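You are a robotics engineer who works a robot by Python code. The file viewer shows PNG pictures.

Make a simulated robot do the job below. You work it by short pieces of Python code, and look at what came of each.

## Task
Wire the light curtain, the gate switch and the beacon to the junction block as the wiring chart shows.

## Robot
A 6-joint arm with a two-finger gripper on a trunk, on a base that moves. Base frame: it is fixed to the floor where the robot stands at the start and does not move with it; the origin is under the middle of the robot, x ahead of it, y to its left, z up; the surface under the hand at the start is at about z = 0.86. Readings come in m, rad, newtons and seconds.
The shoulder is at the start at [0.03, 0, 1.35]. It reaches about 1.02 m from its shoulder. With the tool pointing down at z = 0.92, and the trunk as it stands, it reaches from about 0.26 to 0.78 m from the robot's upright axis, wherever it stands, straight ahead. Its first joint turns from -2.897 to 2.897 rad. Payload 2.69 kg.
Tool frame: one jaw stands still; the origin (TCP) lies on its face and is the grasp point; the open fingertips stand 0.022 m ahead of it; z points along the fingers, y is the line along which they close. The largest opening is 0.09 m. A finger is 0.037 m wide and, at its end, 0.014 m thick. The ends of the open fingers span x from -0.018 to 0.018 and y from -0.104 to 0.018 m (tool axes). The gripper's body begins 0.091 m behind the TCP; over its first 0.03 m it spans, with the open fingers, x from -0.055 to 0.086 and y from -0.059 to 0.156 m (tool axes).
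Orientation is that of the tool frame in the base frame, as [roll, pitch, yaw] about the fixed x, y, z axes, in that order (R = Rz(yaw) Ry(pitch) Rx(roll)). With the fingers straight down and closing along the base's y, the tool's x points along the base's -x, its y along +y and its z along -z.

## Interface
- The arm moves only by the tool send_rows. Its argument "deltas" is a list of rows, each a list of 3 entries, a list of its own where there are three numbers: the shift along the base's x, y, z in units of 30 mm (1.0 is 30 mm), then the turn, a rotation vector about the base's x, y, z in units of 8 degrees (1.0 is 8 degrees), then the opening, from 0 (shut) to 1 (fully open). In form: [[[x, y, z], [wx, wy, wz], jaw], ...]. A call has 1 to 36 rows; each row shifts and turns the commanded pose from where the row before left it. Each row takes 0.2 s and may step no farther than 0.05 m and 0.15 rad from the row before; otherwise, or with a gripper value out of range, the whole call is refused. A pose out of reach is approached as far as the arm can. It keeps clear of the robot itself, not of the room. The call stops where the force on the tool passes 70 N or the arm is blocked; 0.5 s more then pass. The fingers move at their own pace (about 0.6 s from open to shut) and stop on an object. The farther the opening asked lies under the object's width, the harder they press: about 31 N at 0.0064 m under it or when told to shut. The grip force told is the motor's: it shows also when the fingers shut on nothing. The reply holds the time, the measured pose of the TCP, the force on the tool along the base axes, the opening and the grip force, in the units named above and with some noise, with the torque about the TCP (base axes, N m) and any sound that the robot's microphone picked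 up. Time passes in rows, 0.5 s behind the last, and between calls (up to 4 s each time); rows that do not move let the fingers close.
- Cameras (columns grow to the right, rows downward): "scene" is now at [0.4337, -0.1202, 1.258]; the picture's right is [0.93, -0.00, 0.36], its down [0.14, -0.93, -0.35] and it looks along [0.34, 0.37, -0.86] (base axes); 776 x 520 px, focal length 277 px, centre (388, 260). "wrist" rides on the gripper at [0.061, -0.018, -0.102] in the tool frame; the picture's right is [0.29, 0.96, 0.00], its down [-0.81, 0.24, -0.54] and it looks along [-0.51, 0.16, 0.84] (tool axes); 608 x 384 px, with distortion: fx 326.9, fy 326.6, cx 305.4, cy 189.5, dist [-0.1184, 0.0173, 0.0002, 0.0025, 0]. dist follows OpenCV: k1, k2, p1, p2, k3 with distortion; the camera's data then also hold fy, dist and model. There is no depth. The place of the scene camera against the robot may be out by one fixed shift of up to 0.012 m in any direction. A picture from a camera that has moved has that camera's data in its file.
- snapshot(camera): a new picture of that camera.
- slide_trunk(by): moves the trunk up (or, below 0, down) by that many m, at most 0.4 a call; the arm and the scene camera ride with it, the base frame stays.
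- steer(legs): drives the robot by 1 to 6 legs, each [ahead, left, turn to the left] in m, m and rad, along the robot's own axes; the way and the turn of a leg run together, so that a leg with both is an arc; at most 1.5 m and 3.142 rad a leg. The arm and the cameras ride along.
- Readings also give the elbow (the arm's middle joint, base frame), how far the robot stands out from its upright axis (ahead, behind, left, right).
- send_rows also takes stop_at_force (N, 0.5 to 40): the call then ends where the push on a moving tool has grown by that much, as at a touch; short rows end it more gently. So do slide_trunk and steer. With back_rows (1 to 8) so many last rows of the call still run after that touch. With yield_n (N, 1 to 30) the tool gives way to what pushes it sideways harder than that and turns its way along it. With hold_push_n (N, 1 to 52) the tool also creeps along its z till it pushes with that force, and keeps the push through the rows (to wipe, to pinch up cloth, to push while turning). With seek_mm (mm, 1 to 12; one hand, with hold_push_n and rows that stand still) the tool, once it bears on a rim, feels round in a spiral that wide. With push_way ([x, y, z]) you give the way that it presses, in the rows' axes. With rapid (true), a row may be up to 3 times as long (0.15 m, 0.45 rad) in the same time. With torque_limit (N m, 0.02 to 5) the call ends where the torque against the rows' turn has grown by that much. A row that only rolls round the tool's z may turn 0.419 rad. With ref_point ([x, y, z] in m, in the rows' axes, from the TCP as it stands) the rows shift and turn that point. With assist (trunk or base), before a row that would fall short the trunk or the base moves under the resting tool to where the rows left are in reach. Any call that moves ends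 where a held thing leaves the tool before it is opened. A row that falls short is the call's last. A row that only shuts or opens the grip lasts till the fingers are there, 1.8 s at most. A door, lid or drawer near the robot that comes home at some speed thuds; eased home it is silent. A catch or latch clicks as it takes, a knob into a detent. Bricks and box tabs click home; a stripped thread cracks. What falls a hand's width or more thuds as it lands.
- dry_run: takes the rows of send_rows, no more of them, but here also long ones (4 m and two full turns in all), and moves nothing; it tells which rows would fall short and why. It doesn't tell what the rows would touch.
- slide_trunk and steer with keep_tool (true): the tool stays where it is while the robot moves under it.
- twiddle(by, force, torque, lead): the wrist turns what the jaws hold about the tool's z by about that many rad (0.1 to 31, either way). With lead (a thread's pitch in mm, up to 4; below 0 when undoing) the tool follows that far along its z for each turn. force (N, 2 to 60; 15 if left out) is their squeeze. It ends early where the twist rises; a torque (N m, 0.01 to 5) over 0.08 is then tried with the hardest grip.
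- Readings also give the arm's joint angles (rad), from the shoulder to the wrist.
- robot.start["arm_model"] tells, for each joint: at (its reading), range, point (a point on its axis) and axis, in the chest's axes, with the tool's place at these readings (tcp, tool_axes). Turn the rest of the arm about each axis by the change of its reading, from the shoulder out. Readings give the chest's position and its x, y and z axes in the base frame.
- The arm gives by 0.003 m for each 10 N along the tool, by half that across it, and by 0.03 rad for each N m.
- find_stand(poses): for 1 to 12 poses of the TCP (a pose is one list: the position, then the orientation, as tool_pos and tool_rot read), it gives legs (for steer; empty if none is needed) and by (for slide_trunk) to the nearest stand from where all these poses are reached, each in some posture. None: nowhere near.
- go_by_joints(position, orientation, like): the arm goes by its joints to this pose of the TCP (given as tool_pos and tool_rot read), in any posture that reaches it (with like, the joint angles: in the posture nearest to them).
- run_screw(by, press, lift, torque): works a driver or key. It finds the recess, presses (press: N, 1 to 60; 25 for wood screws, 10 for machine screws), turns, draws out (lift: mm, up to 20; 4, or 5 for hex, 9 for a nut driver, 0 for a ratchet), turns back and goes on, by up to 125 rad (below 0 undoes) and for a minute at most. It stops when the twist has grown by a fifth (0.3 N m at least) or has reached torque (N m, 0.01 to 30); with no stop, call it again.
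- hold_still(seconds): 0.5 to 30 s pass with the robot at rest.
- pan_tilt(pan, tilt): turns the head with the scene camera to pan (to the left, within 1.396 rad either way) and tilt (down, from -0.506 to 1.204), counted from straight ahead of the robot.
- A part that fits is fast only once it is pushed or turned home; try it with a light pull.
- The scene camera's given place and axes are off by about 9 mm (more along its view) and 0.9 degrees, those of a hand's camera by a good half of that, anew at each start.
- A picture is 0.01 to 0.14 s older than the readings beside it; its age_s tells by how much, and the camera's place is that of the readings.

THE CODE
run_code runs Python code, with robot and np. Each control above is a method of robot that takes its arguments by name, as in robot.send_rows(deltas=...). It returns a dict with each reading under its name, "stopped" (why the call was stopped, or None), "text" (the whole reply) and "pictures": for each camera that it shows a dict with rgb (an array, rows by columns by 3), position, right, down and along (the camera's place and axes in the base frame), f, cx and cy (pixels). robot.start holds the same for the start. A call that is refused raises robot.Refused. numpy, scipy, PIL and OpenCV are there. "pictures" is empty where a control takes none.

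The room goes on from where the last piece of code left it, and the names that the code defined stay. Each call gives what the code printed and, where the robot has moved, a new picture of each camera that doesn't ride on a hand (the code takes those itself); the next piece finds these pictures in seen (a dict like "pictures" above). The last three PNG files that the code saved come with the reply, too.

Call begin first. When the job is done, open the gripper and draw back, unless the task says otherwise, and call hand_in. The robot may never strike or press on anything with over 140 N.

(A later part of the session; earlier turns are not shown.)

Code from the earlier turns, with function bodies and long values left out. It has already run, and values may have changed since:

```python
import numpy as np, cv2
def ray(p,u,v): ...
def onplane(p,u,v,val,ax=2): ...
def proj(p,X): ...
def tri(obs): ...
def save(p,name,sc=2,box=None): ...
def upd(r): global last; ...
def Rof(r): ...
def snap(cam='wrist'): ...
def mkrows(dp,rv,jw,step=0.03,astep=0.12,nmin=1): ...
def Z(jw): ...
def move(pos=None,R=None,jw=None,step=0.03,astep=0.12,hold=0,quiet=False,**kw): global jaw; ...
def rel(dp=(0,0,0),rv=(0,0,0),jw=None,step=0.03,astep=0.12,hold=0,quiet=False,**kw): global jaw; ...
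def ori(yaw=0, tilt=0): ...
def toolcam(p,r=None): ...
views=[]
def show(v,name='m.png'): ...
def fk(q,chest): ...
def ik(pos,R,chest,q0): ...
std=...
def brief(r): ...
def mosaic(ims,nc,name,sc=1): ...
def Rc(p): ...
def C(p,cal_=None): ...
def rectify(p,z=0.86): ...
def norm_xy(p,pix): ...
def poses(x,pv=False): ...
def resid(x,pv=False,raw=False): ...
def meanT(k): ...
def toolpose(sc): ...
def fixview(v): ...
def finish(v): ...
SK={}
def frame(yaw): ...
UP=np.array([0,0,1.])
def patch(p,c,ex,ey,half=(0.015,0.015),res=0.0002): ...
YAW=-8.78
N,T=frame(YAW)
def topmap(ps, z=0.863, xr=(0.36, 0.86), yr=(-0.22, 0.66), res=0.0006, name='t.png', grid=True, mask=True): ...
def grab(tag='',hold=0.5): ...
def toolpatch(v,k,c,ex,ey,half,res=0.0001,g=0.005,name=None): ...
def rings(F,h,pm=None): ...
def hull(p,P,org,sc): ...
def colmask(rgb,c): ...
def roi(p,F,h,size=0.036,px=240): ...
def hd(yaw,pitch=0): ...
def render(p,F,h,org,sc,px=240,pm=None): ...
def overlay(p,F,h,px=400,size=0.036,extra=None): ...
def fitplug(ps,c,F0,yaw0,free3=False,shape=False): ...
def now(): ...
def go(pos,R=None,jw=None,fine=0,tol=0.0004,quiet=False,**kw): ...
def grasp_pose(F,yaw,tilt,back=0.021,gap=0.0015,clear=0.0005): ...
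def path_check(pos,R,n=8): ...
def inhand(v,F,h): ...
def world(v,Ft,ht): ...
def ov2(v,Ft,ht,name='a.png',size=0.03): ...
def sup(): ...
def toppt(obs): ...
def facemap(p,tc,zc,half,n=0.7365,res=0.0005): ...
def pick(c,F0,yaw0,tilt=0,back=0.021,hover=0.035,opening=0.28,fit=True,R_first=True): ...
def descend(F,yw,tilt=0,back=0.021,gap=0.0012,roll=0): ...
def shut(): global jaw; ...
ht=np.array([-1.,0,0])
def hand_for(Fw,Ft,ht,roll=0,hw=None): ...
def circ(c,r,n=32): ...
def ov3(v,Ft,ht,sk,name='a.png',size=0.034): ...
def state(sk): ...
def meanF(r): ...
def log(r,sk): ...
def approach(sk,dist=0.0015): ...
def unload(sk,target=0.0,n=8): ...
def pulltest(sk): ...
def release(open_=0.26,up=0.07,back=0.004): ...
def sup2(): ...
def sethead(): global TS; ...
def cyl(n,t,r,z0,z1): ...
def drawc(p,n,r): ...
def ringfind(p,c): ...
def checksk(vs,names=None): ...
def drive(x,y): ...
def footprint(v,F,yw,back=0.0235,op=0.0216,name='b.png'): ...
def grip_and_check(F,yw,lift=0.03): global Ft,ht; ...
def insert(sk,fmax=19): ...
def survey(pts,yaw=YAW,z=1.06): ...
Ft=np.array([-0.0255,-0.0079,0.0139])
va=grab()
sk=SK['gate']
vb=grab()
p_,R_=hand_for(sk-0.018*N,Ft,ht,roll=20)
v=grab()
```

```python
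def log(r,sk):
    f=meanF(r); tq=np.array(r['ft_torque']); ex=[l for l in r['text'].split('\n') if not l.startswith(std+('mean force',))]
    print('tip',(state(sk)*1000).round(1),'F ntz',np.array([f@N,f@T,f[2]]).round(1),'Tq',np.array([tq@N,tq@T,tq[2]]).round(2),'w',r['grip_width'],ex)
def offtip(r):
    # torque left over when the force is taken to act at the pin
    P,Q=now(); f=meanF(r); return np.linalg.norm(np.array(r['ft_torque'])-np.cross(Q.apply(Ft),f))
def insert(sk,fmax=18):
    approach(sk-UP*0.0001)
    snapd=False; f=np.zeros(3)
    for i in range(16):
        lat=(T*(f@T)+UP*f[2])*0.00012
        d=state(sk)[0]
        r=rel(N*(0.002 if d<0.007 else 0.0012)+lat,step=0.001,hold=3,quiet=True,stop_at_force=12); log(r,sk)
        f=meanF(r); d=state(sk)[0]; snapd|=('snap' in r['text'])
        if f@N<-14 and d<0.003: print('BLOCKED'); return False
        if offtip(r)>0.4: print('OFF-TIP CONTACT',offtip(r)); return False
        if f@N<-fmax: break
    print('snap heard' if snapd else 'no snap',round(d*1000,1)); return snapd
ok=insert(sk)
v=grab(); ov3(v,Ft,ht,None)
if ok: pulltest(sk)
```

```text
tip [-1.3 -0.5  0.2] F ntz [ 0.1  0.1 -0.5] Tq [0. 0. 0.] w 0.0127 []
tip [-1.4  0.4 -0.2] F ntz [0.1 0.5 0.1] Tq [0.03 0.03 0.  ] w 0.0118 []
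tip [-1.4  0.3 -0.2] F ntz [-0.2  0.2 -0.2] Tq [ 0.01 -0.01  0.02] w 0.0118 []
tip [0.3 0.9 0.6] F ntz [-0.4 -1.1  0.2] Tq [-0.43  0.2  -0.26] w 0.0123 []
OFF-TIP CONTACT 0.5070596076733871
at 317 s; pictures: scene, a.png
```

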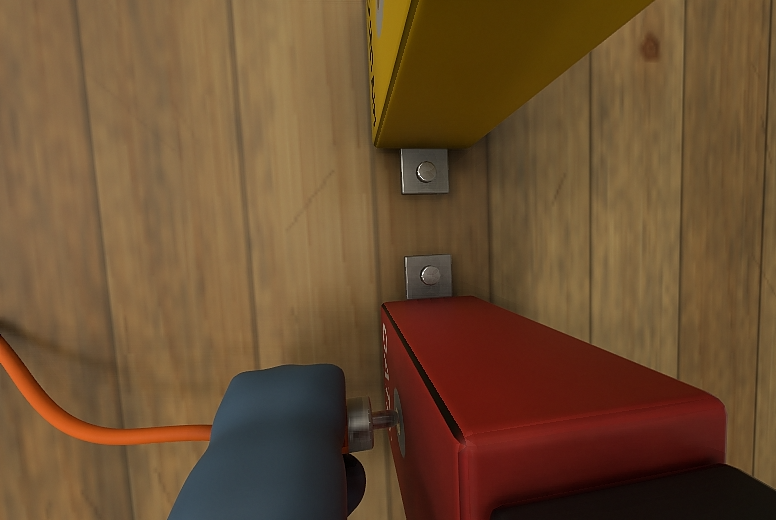

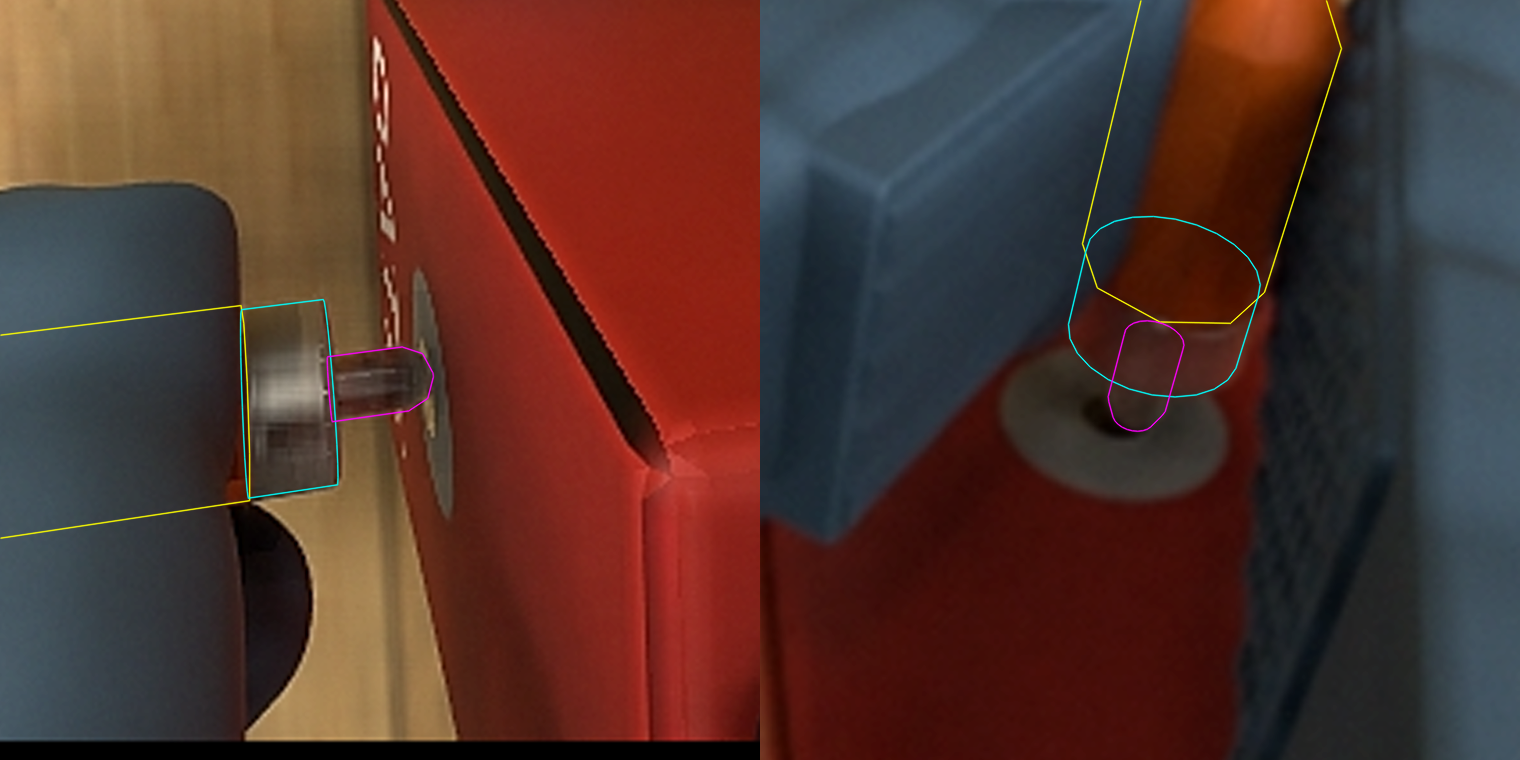

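```python
print(views[-1]['r']['text'])
for i in range(5):
    r=upd(robot.hold_still(seconds=0.6)); log(r,sk); print('     inst',r['wrist_force'])
```

```text
time: 316.6
tool_pos: [0.7814, 0.4643, 0.9202]
tool_rot: [2.792, 0.0, 2.989]
wrist_force: [-3.9, -5.7, 3.3]
mean force: [-0.59, -0.89, 0.15]
ft_torque: [-0.6, 0.49, -0.35]
grip_width: 0.0121
finger_force: 31.2
joint angles: [-0.127, 0.899, 0.0, 1.389, 0.473, 0.805, -0.044]
elbow: [0.4572, 0.3443, 1.3622]
trunk travel left (down, up): [-0.211, 0.329]
robot x, y, heading: [0.0892, 0.3008, -0.004]
stands out: [0.759, 0.27, 0.27, 0.27]
chest position: [0.094, 0.2995, 1.1423]
chest axes: [[1.0, 0.0005, -0.0039], [-0.0005, 1.0, -0.0005], [0.0039, 0.0005, 1.0]]
head pan, tilt: [-0.148, 0.4]
tip [0.3 0.7 0.5] F ntz [-0.4 -0.4  0.2] Tq [-0.07 -0.02 -0.04] w 0.0121 []
     inst [1.3, 0.1, -1.2]
tip [ 0.3  1.6 -0. ] F ntz [ 0.  -0.1  0.2] Tq [-0.01 -0.01 -0.01] w 0.0121 []
     inst [0.1, 0.0, 0.0]
tip [ 0.2  1.4 -0. ] F ntz [-0.   0.1 -0.2] Tq [0.03 0.01 0.02] w 0.0121 []
     inst [0.3, -0.5, -0.3]
tip [0.2 1.4 0.1] F ntz [ 0.  -0.1  0. ] Tq [ 0.02 -0.01  0.03] w 0.0121 []
     inst [0.5, -0.6, 0.0]
tip [0.2 1.4 0.1] F ntz [ 0.1  0.1 -0.2] Tq [0.03 0.02 0.01] w 0.0121 []
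     inst [-0.2, -0.4, 0.3]
at 320 s; pictures: scene
```

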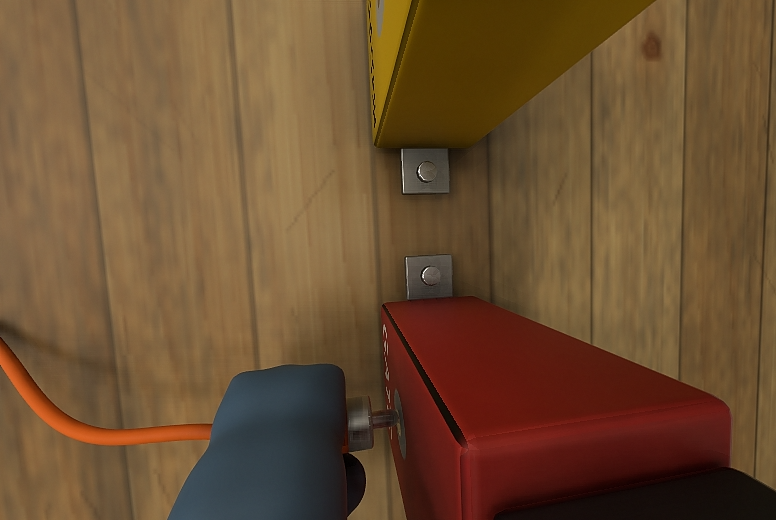

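```python
def approach(sk,dist=0.002):
    for i in range(6):
        d=state(sk); e=N*(-dist-d[0])-T*d[1]-UP*d[2]
        if np.hypot(d[1],d[2])<0.00035 and abs(d[0]+dist)<0.001: break
        if i>0: e*=0.6
        r=rel(e,step=0.003,hold=2,quiet=True,stop_at_force=4); log(r,sk)
        if r['stopped']: break
def insert(sk,fmax=18):
    approach(sk-UP*0.0001)
    snapd=False; f=np.zeros(3)
    for i in range(18):
        d=state(sk)
        lat=(T*(f@T)+UP*f[2])*0.00012
        if d[0]<0.002: lat=-0.6*(T*d[1]+UP*d[2])
        r=rel(N*(0.002 if d[0]<0.007 else 0.0012)+lat,step=0.001,hold=3,quiet=True,stop_at_force=12); log(r,sk)
        f=meanF(r); d=state(sk)[0]; snapd|=('snap' in r['text'])
        if f@N<-14 and d<0.003: print('BLOCKED'); return False
        if offtip(r)>0.4:
            o=[offtip(upd(robot.hold_still(seconds=0.5))) for _ in range(3)]; print('offtip',np.round(o,2))
            if min(o)>0.3: print('OFF-TIP CONTACT'); return False
        if f@N<-fmax: break
    print('snap heard' if snapd else 'no snap',round(d*1000,1)); return snapd
rel(-N*0.003,step=0.001,quiet=True)
ok=insert(sk)
v=grab(); ov3(v,Ft,ht,None)
if ok: pulltest(sk)
```

```text
tip [-2.3 -0.2  0.4] F ntz [ 0.   0.3 -0.8] Tq [-0.02 -0.   -0.01] w 0.0121 []
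tip [-2.2 -0.1  0.4] F ntz [0.  0.5 0. ] Tq [ 0.02  0.   -0.01] w 0.0121 []
tip [-2.2  0.8 -0.1] F ntz [-0.   0.1 -0.3] Tq [-0.01 -0.02  0.04] w 0.0121 []
tip [-2.3  0.3 -0.6] F ntz [-0.2  0.1 -0.2] Tq [0.03 0.02 0.01] w 0.0121 []
tip [-2.3  0.  -0.1] F ntz [-0.1 -0.1 -0.6] Tq [ 0.01 -0.02  0.02] w 0.0121 []
tip [0.3 0.  0.8] F ntz [-0.1 -0.6  0. ] Tq [ 0.01 -0.02  0.02] w 0.0121 []
tip [ 1.6 -0.5  0.5] F ntz [-1.6 -1.7  0.7] Tq [-0.01 -0.02 -0.07] w 0.0121 []
tip [ 3.  -0.4  0.5] F ntz [-4.9 -1.7  2. ] Tq [-0.05 -0.04 -0.09] w 0.0118 []
tip [ 4.1 -0.5  0.5] F ntz [-6.3 -1.8  2.8] Tq [-0.01  0.02 -0.1 ] w 0.0118 []
tip [ 5.3 -0.5  0.4] F ntz [-9.5 -2.1  2.9] Tq [-0.06  0.04 -0.13] w 0.0118 []
tip [ 5.7 -0.5  0.5] F ntz [-10.9  -0.4   3.4] Tq [-0.03  0.05 -0.03] w 0.0118 []
tip [ 9.2 -0.5  0.4] F ntz [-8.5  0.1  2.4] Tq [-0.01  0.07  0.  ] w 0.0118 ['heard: snap']
tip [ 9.8 -0.5  0.4] F ntz [-11.2  -0.2   2.8] Tq [ 0.02  0.08 -0.03] w 0.0118 []
tip [ 9.8 -0.5  0.3] F ntz [-14.2  -0.    1.5] Tq [-0.06  0.14 -0.06] w 0.0118 []
tip [ 9.9 -0.5  0.3] F ntz [-16.7  -1.    1.9] Tq [ 0.    0.11 -0.06] w 0.0118 []
tip [ 9.9 -0.6  0.3] F ntz [-19.4  -0.4   2.5] Tq [-0.01  0.12 -0.07] w 0.0118 []
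snap heard 9.9
tip [ 9.8 -0.6  0.5] F ntz [-0.5  0.8  0.8] Tq [ 0.05 -0.05  0.05] w 0.0115 []
tip [ 9.8 -0.6  0.4] F ntz [ 3.5 -0.9 -1. ] Tq [ 0.03 -0.03 -0.01] w 0.0115 []
moved under light pull (mm) -0.07
tip [ 9.8 -0.6  0.4] F ntz [ 0.5 -1.2  1.1] Tq [ 0.03 -0.05 -0.05] w 0.0115 []
at 352 s; pictures: scene, a.png
```

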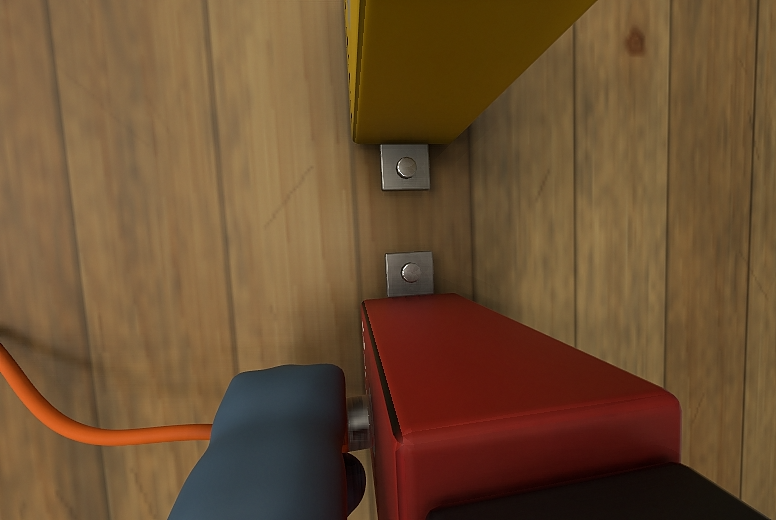

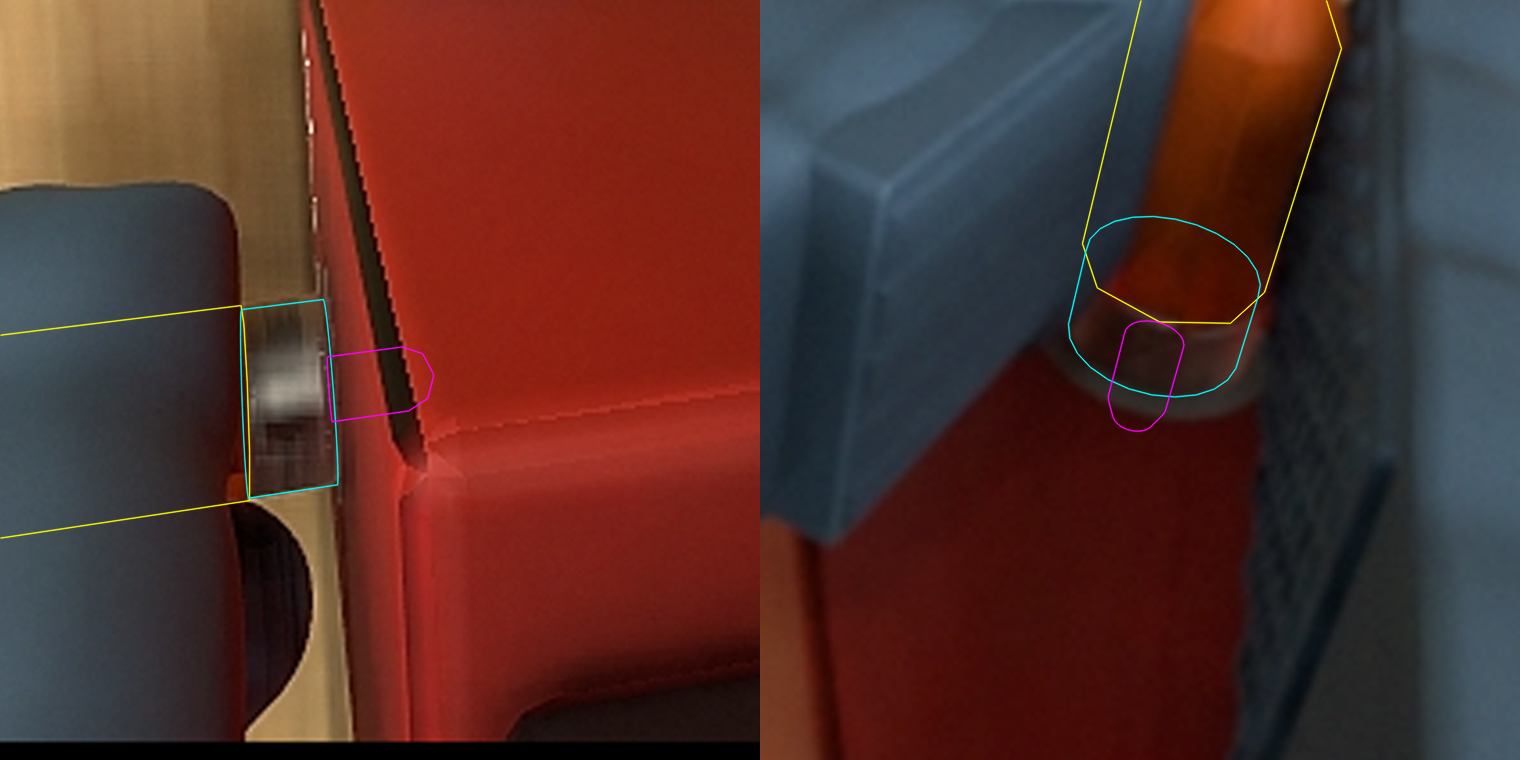

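```python
def release(open_=0.24):
    P,Q=now(); ty=Q.apply([0,1,0]); tz=Q.apply([0,0,1])
    rel(jw=open_,hold=2,quiet=True)
    for d in (ty*0.002-N*0.004,-tz*0.028-N*0.012,-tz*0.03-N*0.05):
        r=rel(d,step=0.008,stop_at_force=4,quiet=True)
        if r['stopped']: break
    brief(r)
release()
vs=survey([(0.64,0.46),(0.62,0.27),(0.58,0.06)])
topmap([v_['S'] for v_ in vs],xr=(0.38,0.86),yr=(-0.20,0.68),res=0.0006,name='b.png');
```

```text
t 357.9 pos [0.72   0.4535 0.9769] rot [2.793 0.001 2.986] F [-0.4, 0.0, -0.3] T [0.0, 0.07, -0.01] w 0.0218 ff 0.1 q [-0.12, 0.69, 0.0, 1.63, 0.49, 0.78, -0.06] stopped None
at 365 s; pictures: scene, b.png
```

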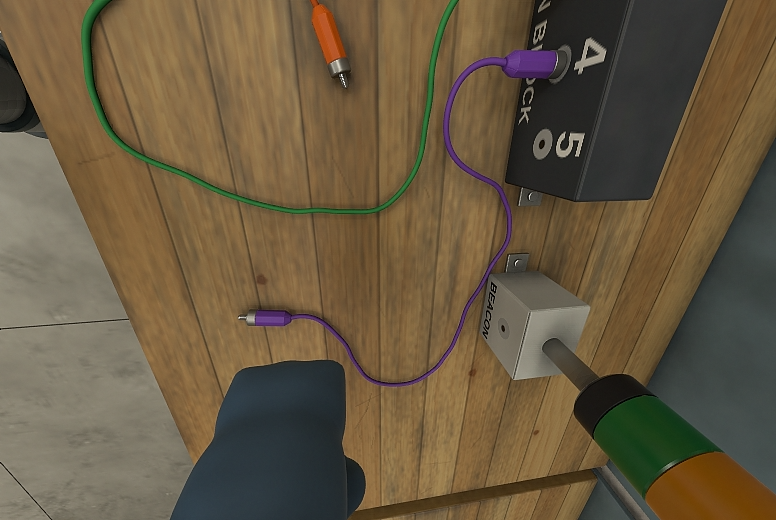

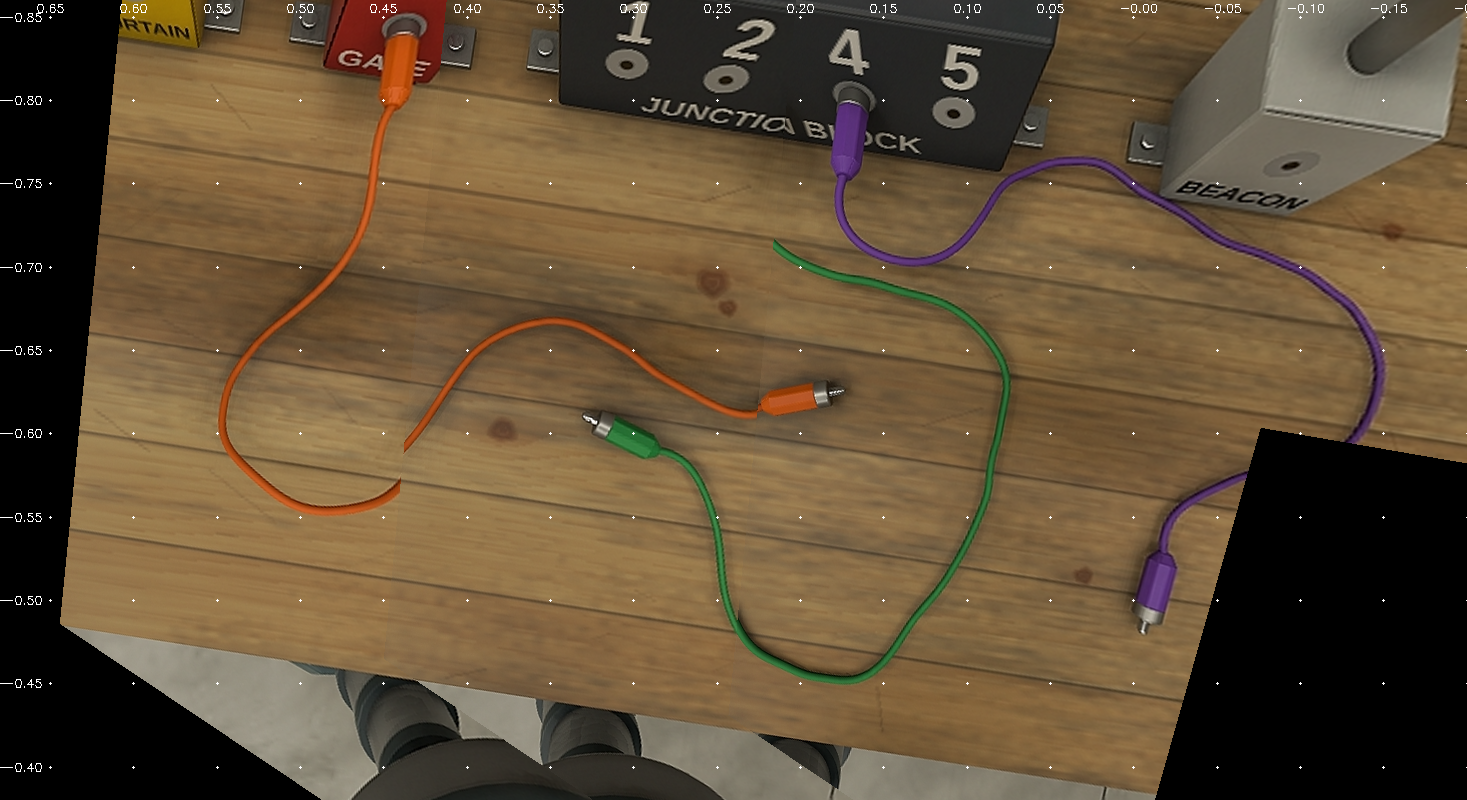

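```python
go([0.62,0.20,1.0],ori(-60,0),quiet=True)
Fo,yo=pick('o',(0.6245,0.183),-81,back=0.025,opening=0.25)
v=views[-1]; show(v,'a.png')
gp,gR=descend(Fo,yo,back=0.025)
P,Q=now()
if P[2]-gp[2]<0.001: v=grip_and_check(Fo,yo)
else: v=grab(); show(v,'b.png')
```

```text
fit [0.6245 0.1822 0.8677] -79.3130190535723
t 373.2 pos [0.6287 0.2077 0.886 ] rot [-3.14  -0.008  1.757] F [-0.5, 0.6, 0.8] T [-0.02, 0.02, 0.02] w 0.0218 ff 0.1 q [0.18, 0.7, 0.0, 1.91, 0.01, 0.54, 1.2] stopped None
   err mm [ 0.8 -0.4 -0.7] deg [ 0.28  0.19 -0.08]
touch [ 0.2985  0.0095 -0.099 ]
t 376.1 pos [0.6286 0.2091 0.8825] rot [-3.138 -0.006  1.754] F [0.2, 0.0, 0.2] T [-0.04, 0.03, -0.01] w 0.0106 ff 30.9 q [0.18, 0.7, 0.0, 1.91, 0.01, 0.53, 1.2] stopped None
   > mean force: [-0.2, -0.02, 1.13]
t 378.3 pos [0.6298 0.2097 0.9134] rot [-3.138 -0.006  1.754] F [-0.3, 0.5, -0.3] T [-0.03, -0.01, 0.01] w 0.0106 ff 31.0 q [0.18, 0.65, 0.0, 1.91, 0.01, 0.59, 1.2] stopped None
raw [-0.025  -0.0086  0.0146] [-1.      0.0007 -0.0065]
at 379 s; pictures: scene, fit.png, b.png, a.png
```

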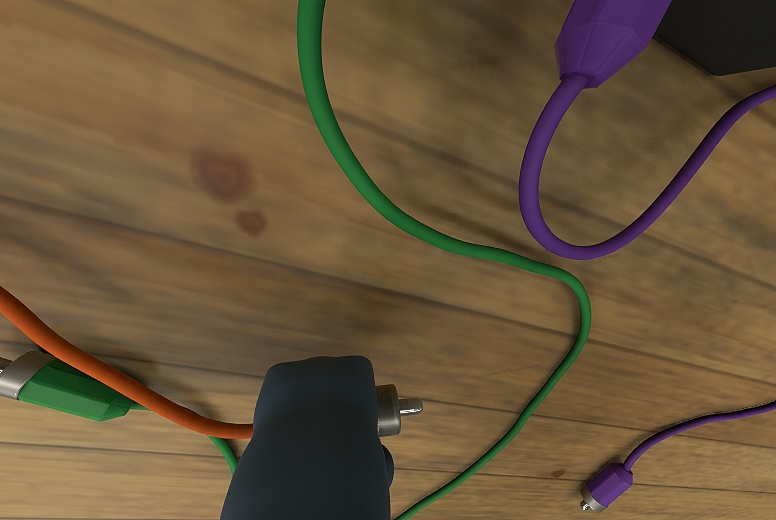

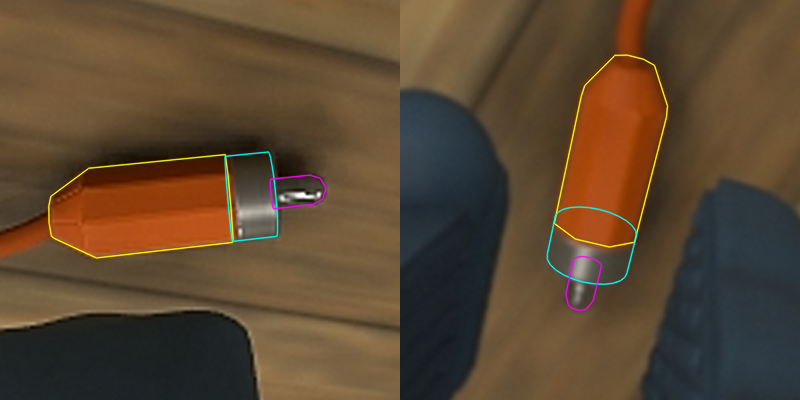

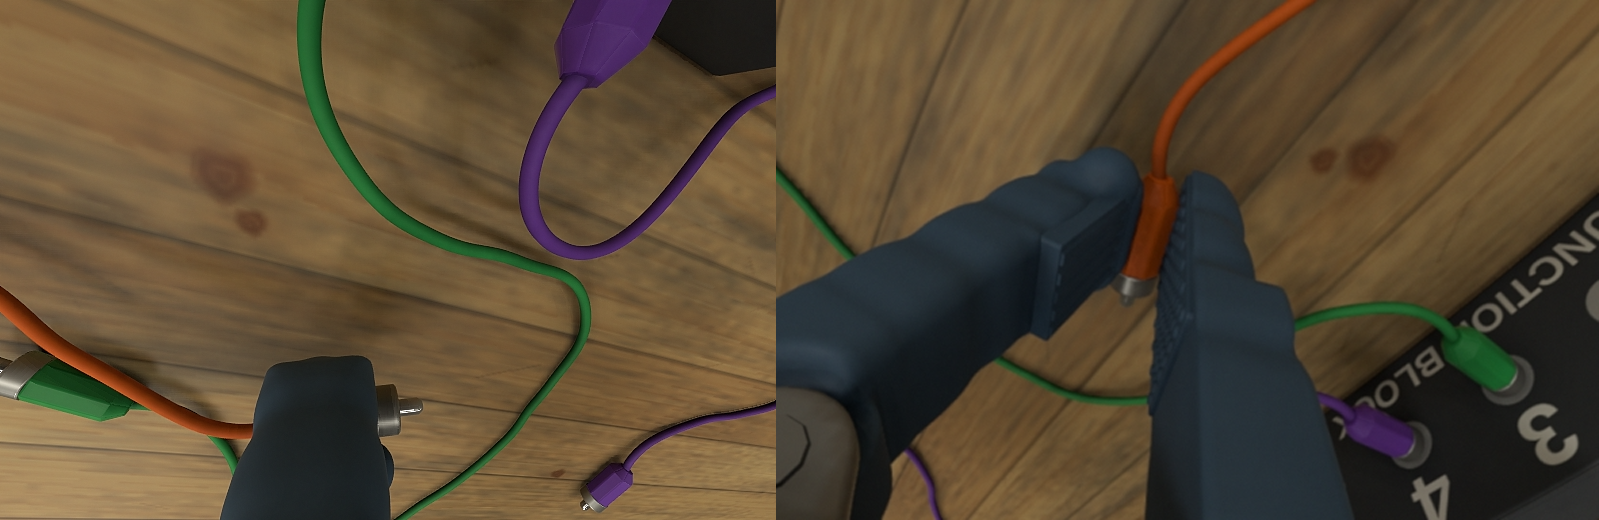

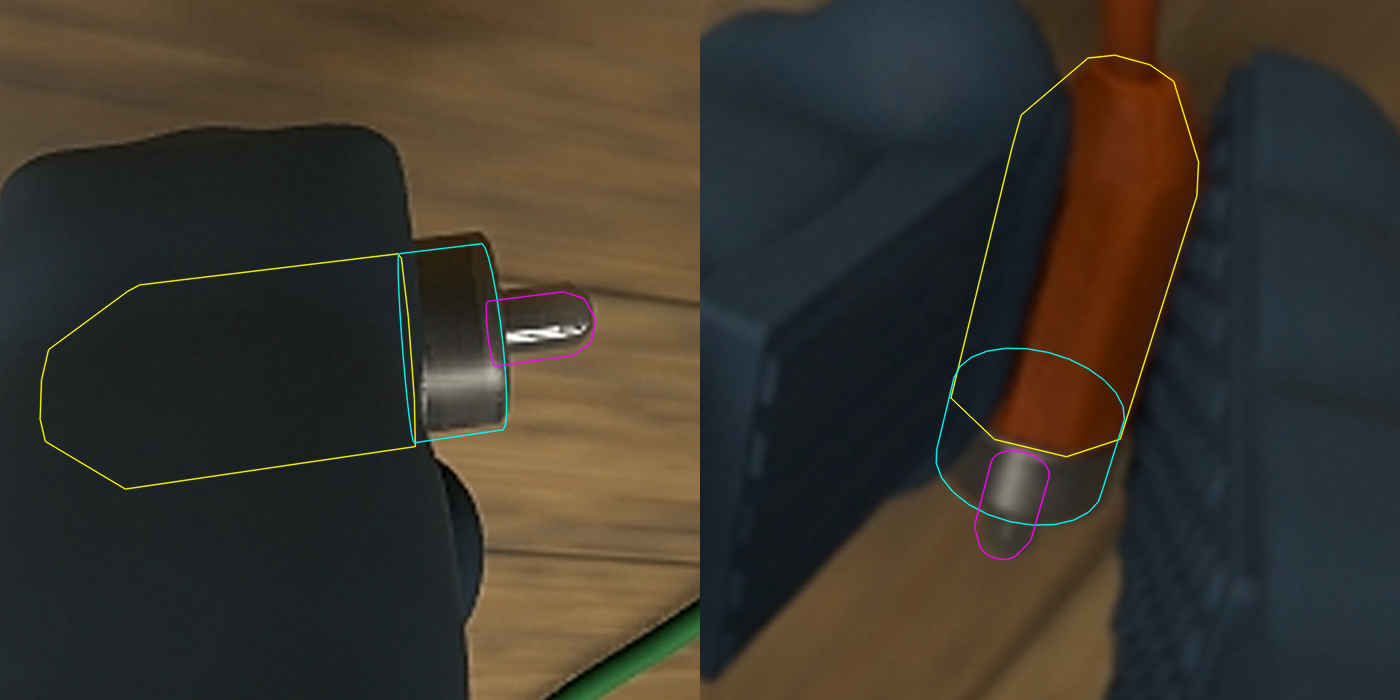

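```python
Ft=np.array([-0.0252,-0.0073,0.0146])
go([0.63,0.28,1.0],ori(-70,0),step=0.015,quiet=True)
go([0.66,0.42,1.06],ori(-35,0),step=0.015,quiet=True)
go([0.70,0.40,0.99],ori(YAW,0),step=0.012,quiet=True)
sk=SK['p1']
p_,R_=hand_for(sk-0.06*N+0.025*UP+0.01*T,Ft,ht,roll=10); go(p_,R_,step=0.01,stop_at_force=5)
vb=grab(); show(vb,'b.png'); checksk([vb])
p_,R_=hand_for(sk-0.018*N,Ft,ht,roll=10); go(p_,R_,fine=2,step=0.006,stop_at_force=4)
v=grab(); show(v,'c.png'); ov3(v,Ft,ht,sk)
```

```text
t 390.5 pos [0.7108 0.3389 0.9442] rot [ 2.967 -0.005  2.992] F [-0.5, -0.8, -0.5] T [-0.01, -0.02, 0.0] w 0.0106 ff 30.7 q [0.0, 0.71, 0.0, 1.66, 0.26, 0.76, -0.04] stopped None
   err mm [-0.2  1.7 -1.5] deg [0.22 0.2  0.36]
p1 [('S', 0.6, 0.2), ('W', 0.4, 0.2)]
p2 [('S', 0.6, 0.4)]
cur [('W', -0.4, 0.2)]
t 394.8 pos [0.7505 0.3215 0.9208] rot [ 2.965 -0.001  2.995] F [0.8, 0.0, 1.1] T [0.01, -0.01, -0.02] w 0.0106 ff 30.7 q [0.03, 0.82, 0.0, 1.51, 0.25, 0.8, -0.06] stopped None
   err mm [-0.1 -0.2 -0.2] deg [ 0.16 -0.02  0.37]
tip-socket n,t,z mm [-8.03  0.02 -0.18] axis err deg [ 0.36 -0.  ]
at 395 s; pictures: scene, b.png, c.png, a.png
```

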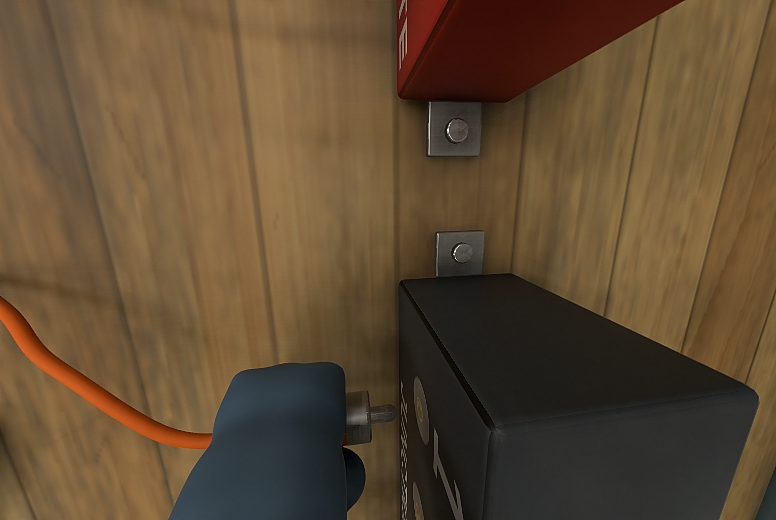

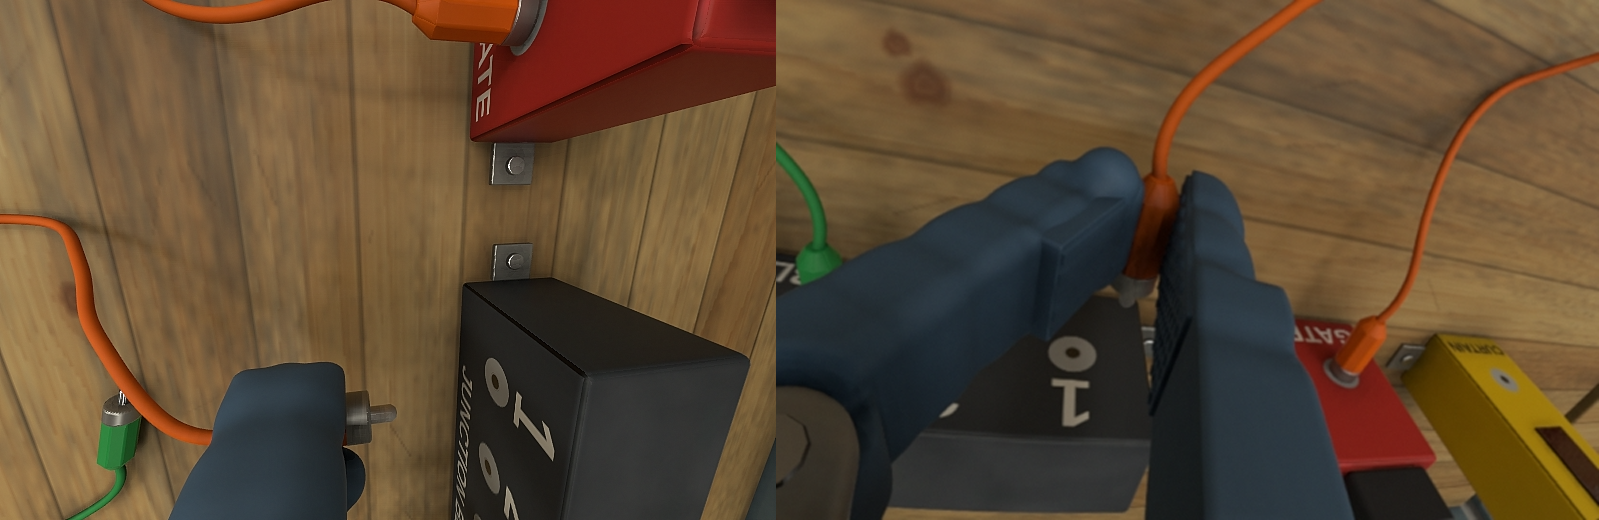

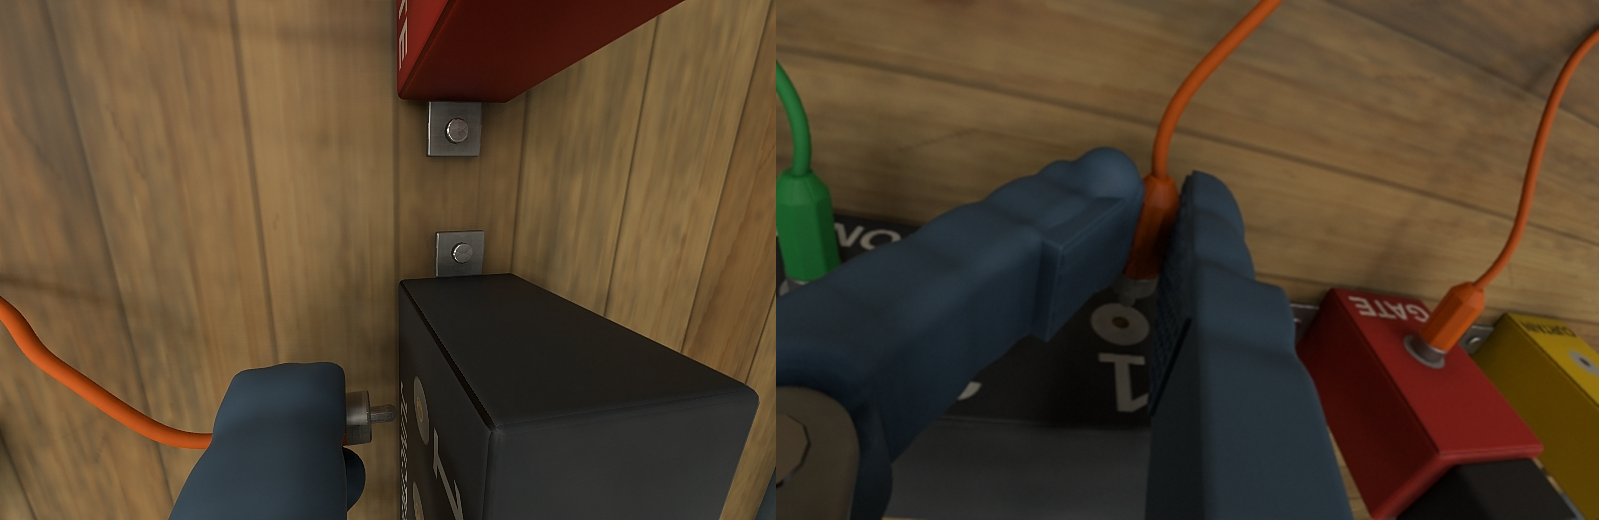

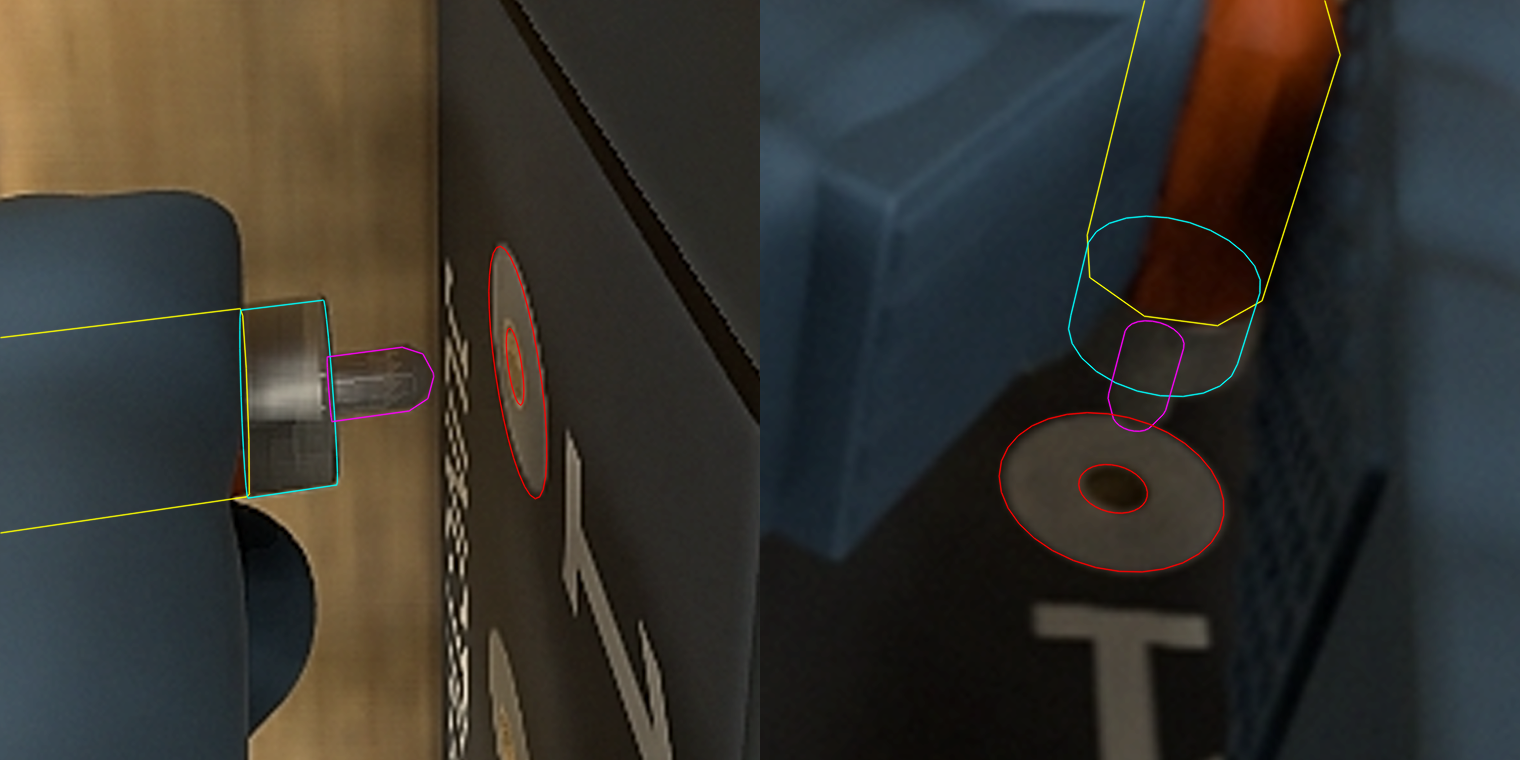

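```python
SK['p1']=SK['p1']+0.0003*T+0.0001*UP; sk=SK['p1']
ok=insert(sk)
v=grab(); ov3(v,Ft,ht,None)
if ok:
    pulltest(sk); release()
    vs=survey([(0.64,0.40),(0.60,0.20)])
    topmap([v_['S'] for v_ in vs]+[views[-6]['S']][:0],xr=(0.38,0.86),yr=(-0.20,0.68),res=0.0006,name='b.png');
```

```text
tip [-2.6  0.6 -0.5] F ntz [-0.3 -0.2 -0. ] Tq [-0.01  0.02  0.  ] w 0.0106 []
tip [-2.6  0.7 -0.5] F ntz [ 0.1  0.3 -0.2] Tq [-0.03 -0.02  0.02] w 0.0106 []
tip [-1.4 -0.7  0.3] F ntz [-0.3 -0.4 -0.3] Tq [-0.01 -0.03 -0.01] w 0.0098 []
tip [-2.5  0.6  0. ] F ntz [0.3 0.5 0.2] Tq [-0.02 -0.    0.  ] w 0.0098 []
tip [-1.3 -0.5 -0.3] F ntz [-0.1  0.1  0. ] Tq [ 0.    0.   -0.02] w 0.0098 []
tip [-2.3 -0.2  0.1] F ntz [ 0.1 -0.4 -0.5] Tq [-0.    0.03 -0.03] w 0.0098 []
tip [0.1 0.2 0.2] F ntz [-0.5  0.3 -0.5] Tq [-0.    0.01  0.02] w 0.0098 []
tip [ 2.1 -0.2  0. ] F ntz [-2.5 -0.3  0.8] Tq [-0.01 -0.02  0.  ] w 0.0098 []
tip [ 2.9 -0.2  0. ] F ntz [-4.2 -0.5  1.6] Tq [-0.03 -0.   -0.02] w 0.0098 []
tip [ 4.3 -0.2 -0. ] F ntz [-6.2 -0.4  1.5] Tq [-0.01  0.04 -0.06] w 0.0098 []
tip [ 5.4 -0.2 -0. ] F ntz [-9.6 -0.9 -0.2] Tq [-0.06  0.16 -0.03] w 0.0098 []
tip [ 7.7 -0.1  0.1] F ntz [-10.2  -2.6   0.6] Tq [-0.01  0.11 -0.12] w 0.0098 []
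tip [ 8.6 -0.2  0. ] F ntz [-9.  -0.7 -0.3] Tq [-0.01  0.13 -0.06] w 0.0098 ['heard: snap']
tip [ 9.6 -0.1 -0. ] F ntz [-9.1 -0.5  0.5] Tq [-0.01  0.16 -0.02] w 0.0098 []
tip [10.  -0.1  0.1] F ntz [-11.4  -0.9   0.5] Tq [-0.03  0.17 -0.06] w 0.0098 []
tip [10.  -0.1  0. ] F ntz [-14.   -0.6   1.5] Tq [ 0.01  0.14 -0.06] w 0.0098 []
tip [10.1 -0.1  0. ] F ntz [-19.3  -1.    3.1] Tq [-0.01  0.11 -0.1 ] w 0.0098 []
snap heard 10.1
tip [10.  -0.2  0.1] F ntz [-0.4  0.6  0.5] Tq [0.   0.   0.01] w 0.0098 []
tip [10.  -0.3  0.2] F ntz [2.9 0.1 0.6] Tq [-0.01 -0.03 -0.01] w 0.0098 []
moved under light pull (mm) 0.04
tip [10.  -0.2  0.1] F ntz [-0.  -0.2  0.9] Tq [ 0.   -0.02 -0.03] w 0.0098 []
t 431.4 pos [0.704  0.3199 0.9773] rot [ 2.965 -0.001  2.994] F [0.6, 0.0, 0.2] T [0.03, 0.01, 0.02] w 0.0222 ff 0.1 q [0.04, 0.64, 0.0, 1.68, 0.24, 0.8, -0.06] stopped None
at 437 s; pictures: scene, a.png, b.png
```

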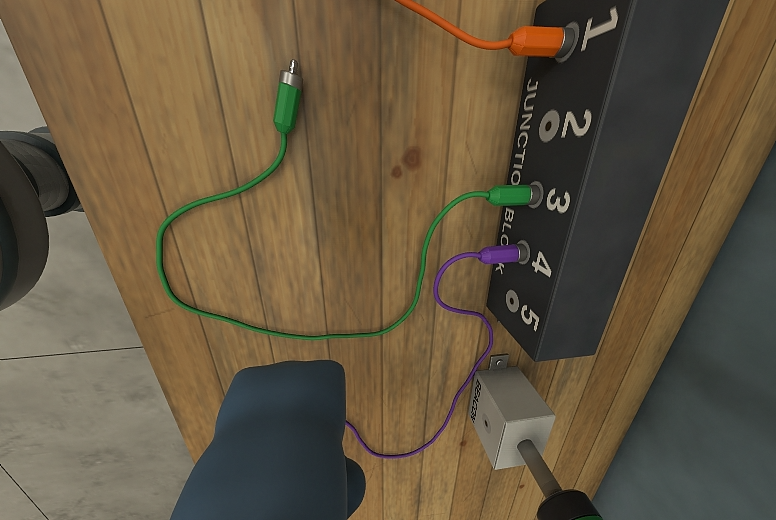

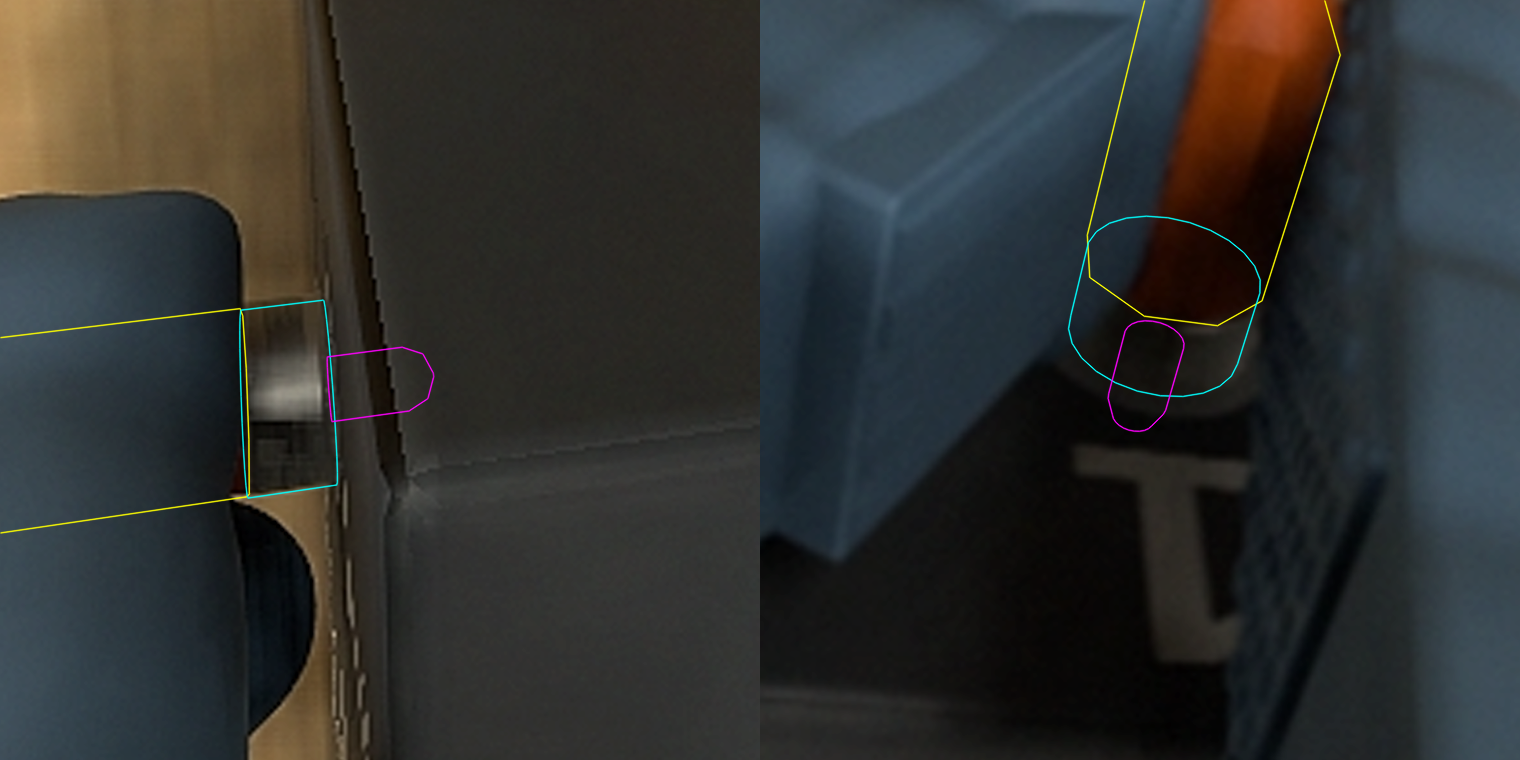

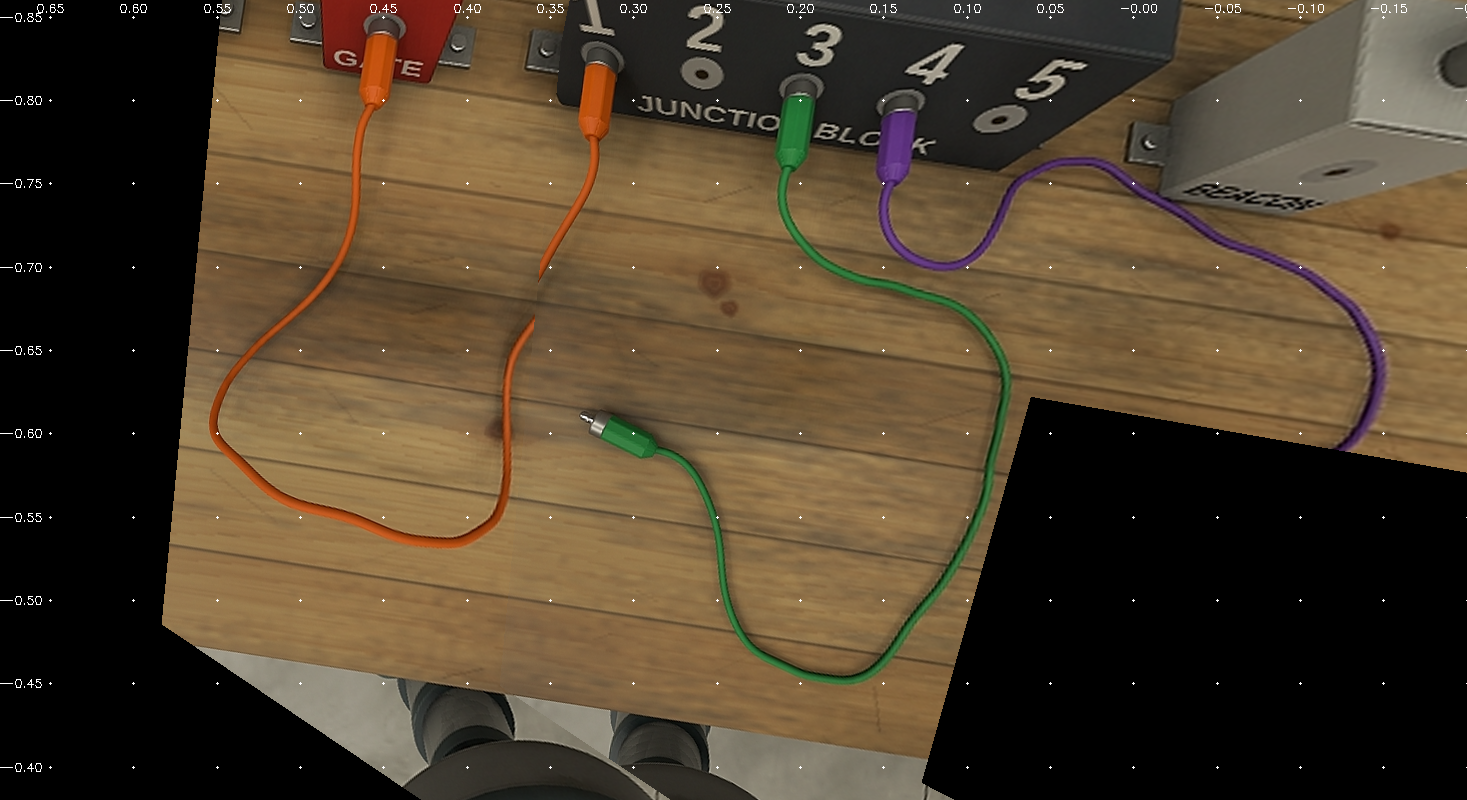

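```python
v=views[-1]; W=v['W']
save(v['w'],'a.png',2.5)
def toolray(p,u,v_,xs):
    o,d=ray(p,u,v_); o=v['Q'].inv().apply(o-v['P']); d=v['Q'].inv().apply(d)
    return [(o+d*(x_-o[0])/d[0]).round(4) for x_ in xs]
for uv in [(0,330),(60,340),(30,287),(25,335)]: print(uv,toolray(W,*uv,[0.022,0.026,0.03]))
Ftc=np.array([-0.029,-0.0078,0.014])
for base_,cz in [((0.13,0.60),1.14),((0.13,0.60),1.0),((0.14,0.70),1.0),((0.14,0.70),1.14)]:
    for roll in (-42,):
        p_,R_=hand_for(SK['cur'],Ftc,ht,roll=roll)
        q,e=ik(p_,R_,np.array([*base_,cz]),[-0.1,0.8,0,1.4,-0.8,1.0,0.5]); print(base_,cz,roll,q.round(2),round(e,4))
for base_,cz in [((0.03,-0.03),1.14),((0.03,-0.03),1.0)]:
    for roll in (-25,35):
        p_,R_=hand_for(SK['bea'],Ftc,ht,roll=roll)
        q,e=ik(p_,R_,np.array([*base_,cz]),[-0.1,0.8,0,1.4,0.02*roll,1.0,0.]); print(base_,cz,roll,q.round(2),round(e,4))
```

```text
(0, 330) [array([ 0.022 , -0.0403, -0.0861]), array([ 0.026 , -0.0378, -0.088 ]), array([ 0.03  , -0.0353, -0.0899])]
(60, 340) [array([ 0.022 , -0.0328, -0.0854]), array([ 0.026 , -0.031 , -0.0873]), array([ 0.03  , -0.0292, -0.0893])]
(30, 287) [array([ 0.022 , -0.0406, -0.0792]), array([ 0.026 , -0.0381, -0.0818]), array([ 0.03  , -0.0356, -0.0843])]
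(25, 335) [array([ 0.022 , -0.0371, -0.0859]), array([ 0.026 , -0.0349, -0.0878]), array([ 0.03  , -0.0327, -0.0897])]
(0.13, 0.6) 1.14 -42 [-0.24  1.1   0.    1.14 -0.69  1.31  0.72] 0.0
(0.13, 0.6) 1.0 -42 [-0.24  0.91  0.    1.12 -0.67  1.47  0.59] 0.0
(0.14, 0.7) 1.0 -42 [-0.1   0.84  0.    1.26 -0.73  1.34  0.54] 0.0
(0.14, 0.7) 1.14 -42 [-0.1   1.04  0.    1.28 -0.78  1.18  0.69] 0.0
(0.03, -0.03) 1.14 -25 [-0.13  0.98  0.    1.28 -0.48  1.07  0.56] 0.0
(0.03, -0.03) 1.14 35 [ 0.25  0.95  0.    1.39  0.74  1.01 -0.56] 0.0
(0.03, -0.03) 1.0 -25 [-0.13  0.8   0.    1.21 -0.43  1.29  0.44] 0.0
(0.03, -0.03) 1.0 35 [ 0.25  0.75  0.    1.35  0.66  1.2  -0.39] 0.0
at 437 s; pictures: a.png
```

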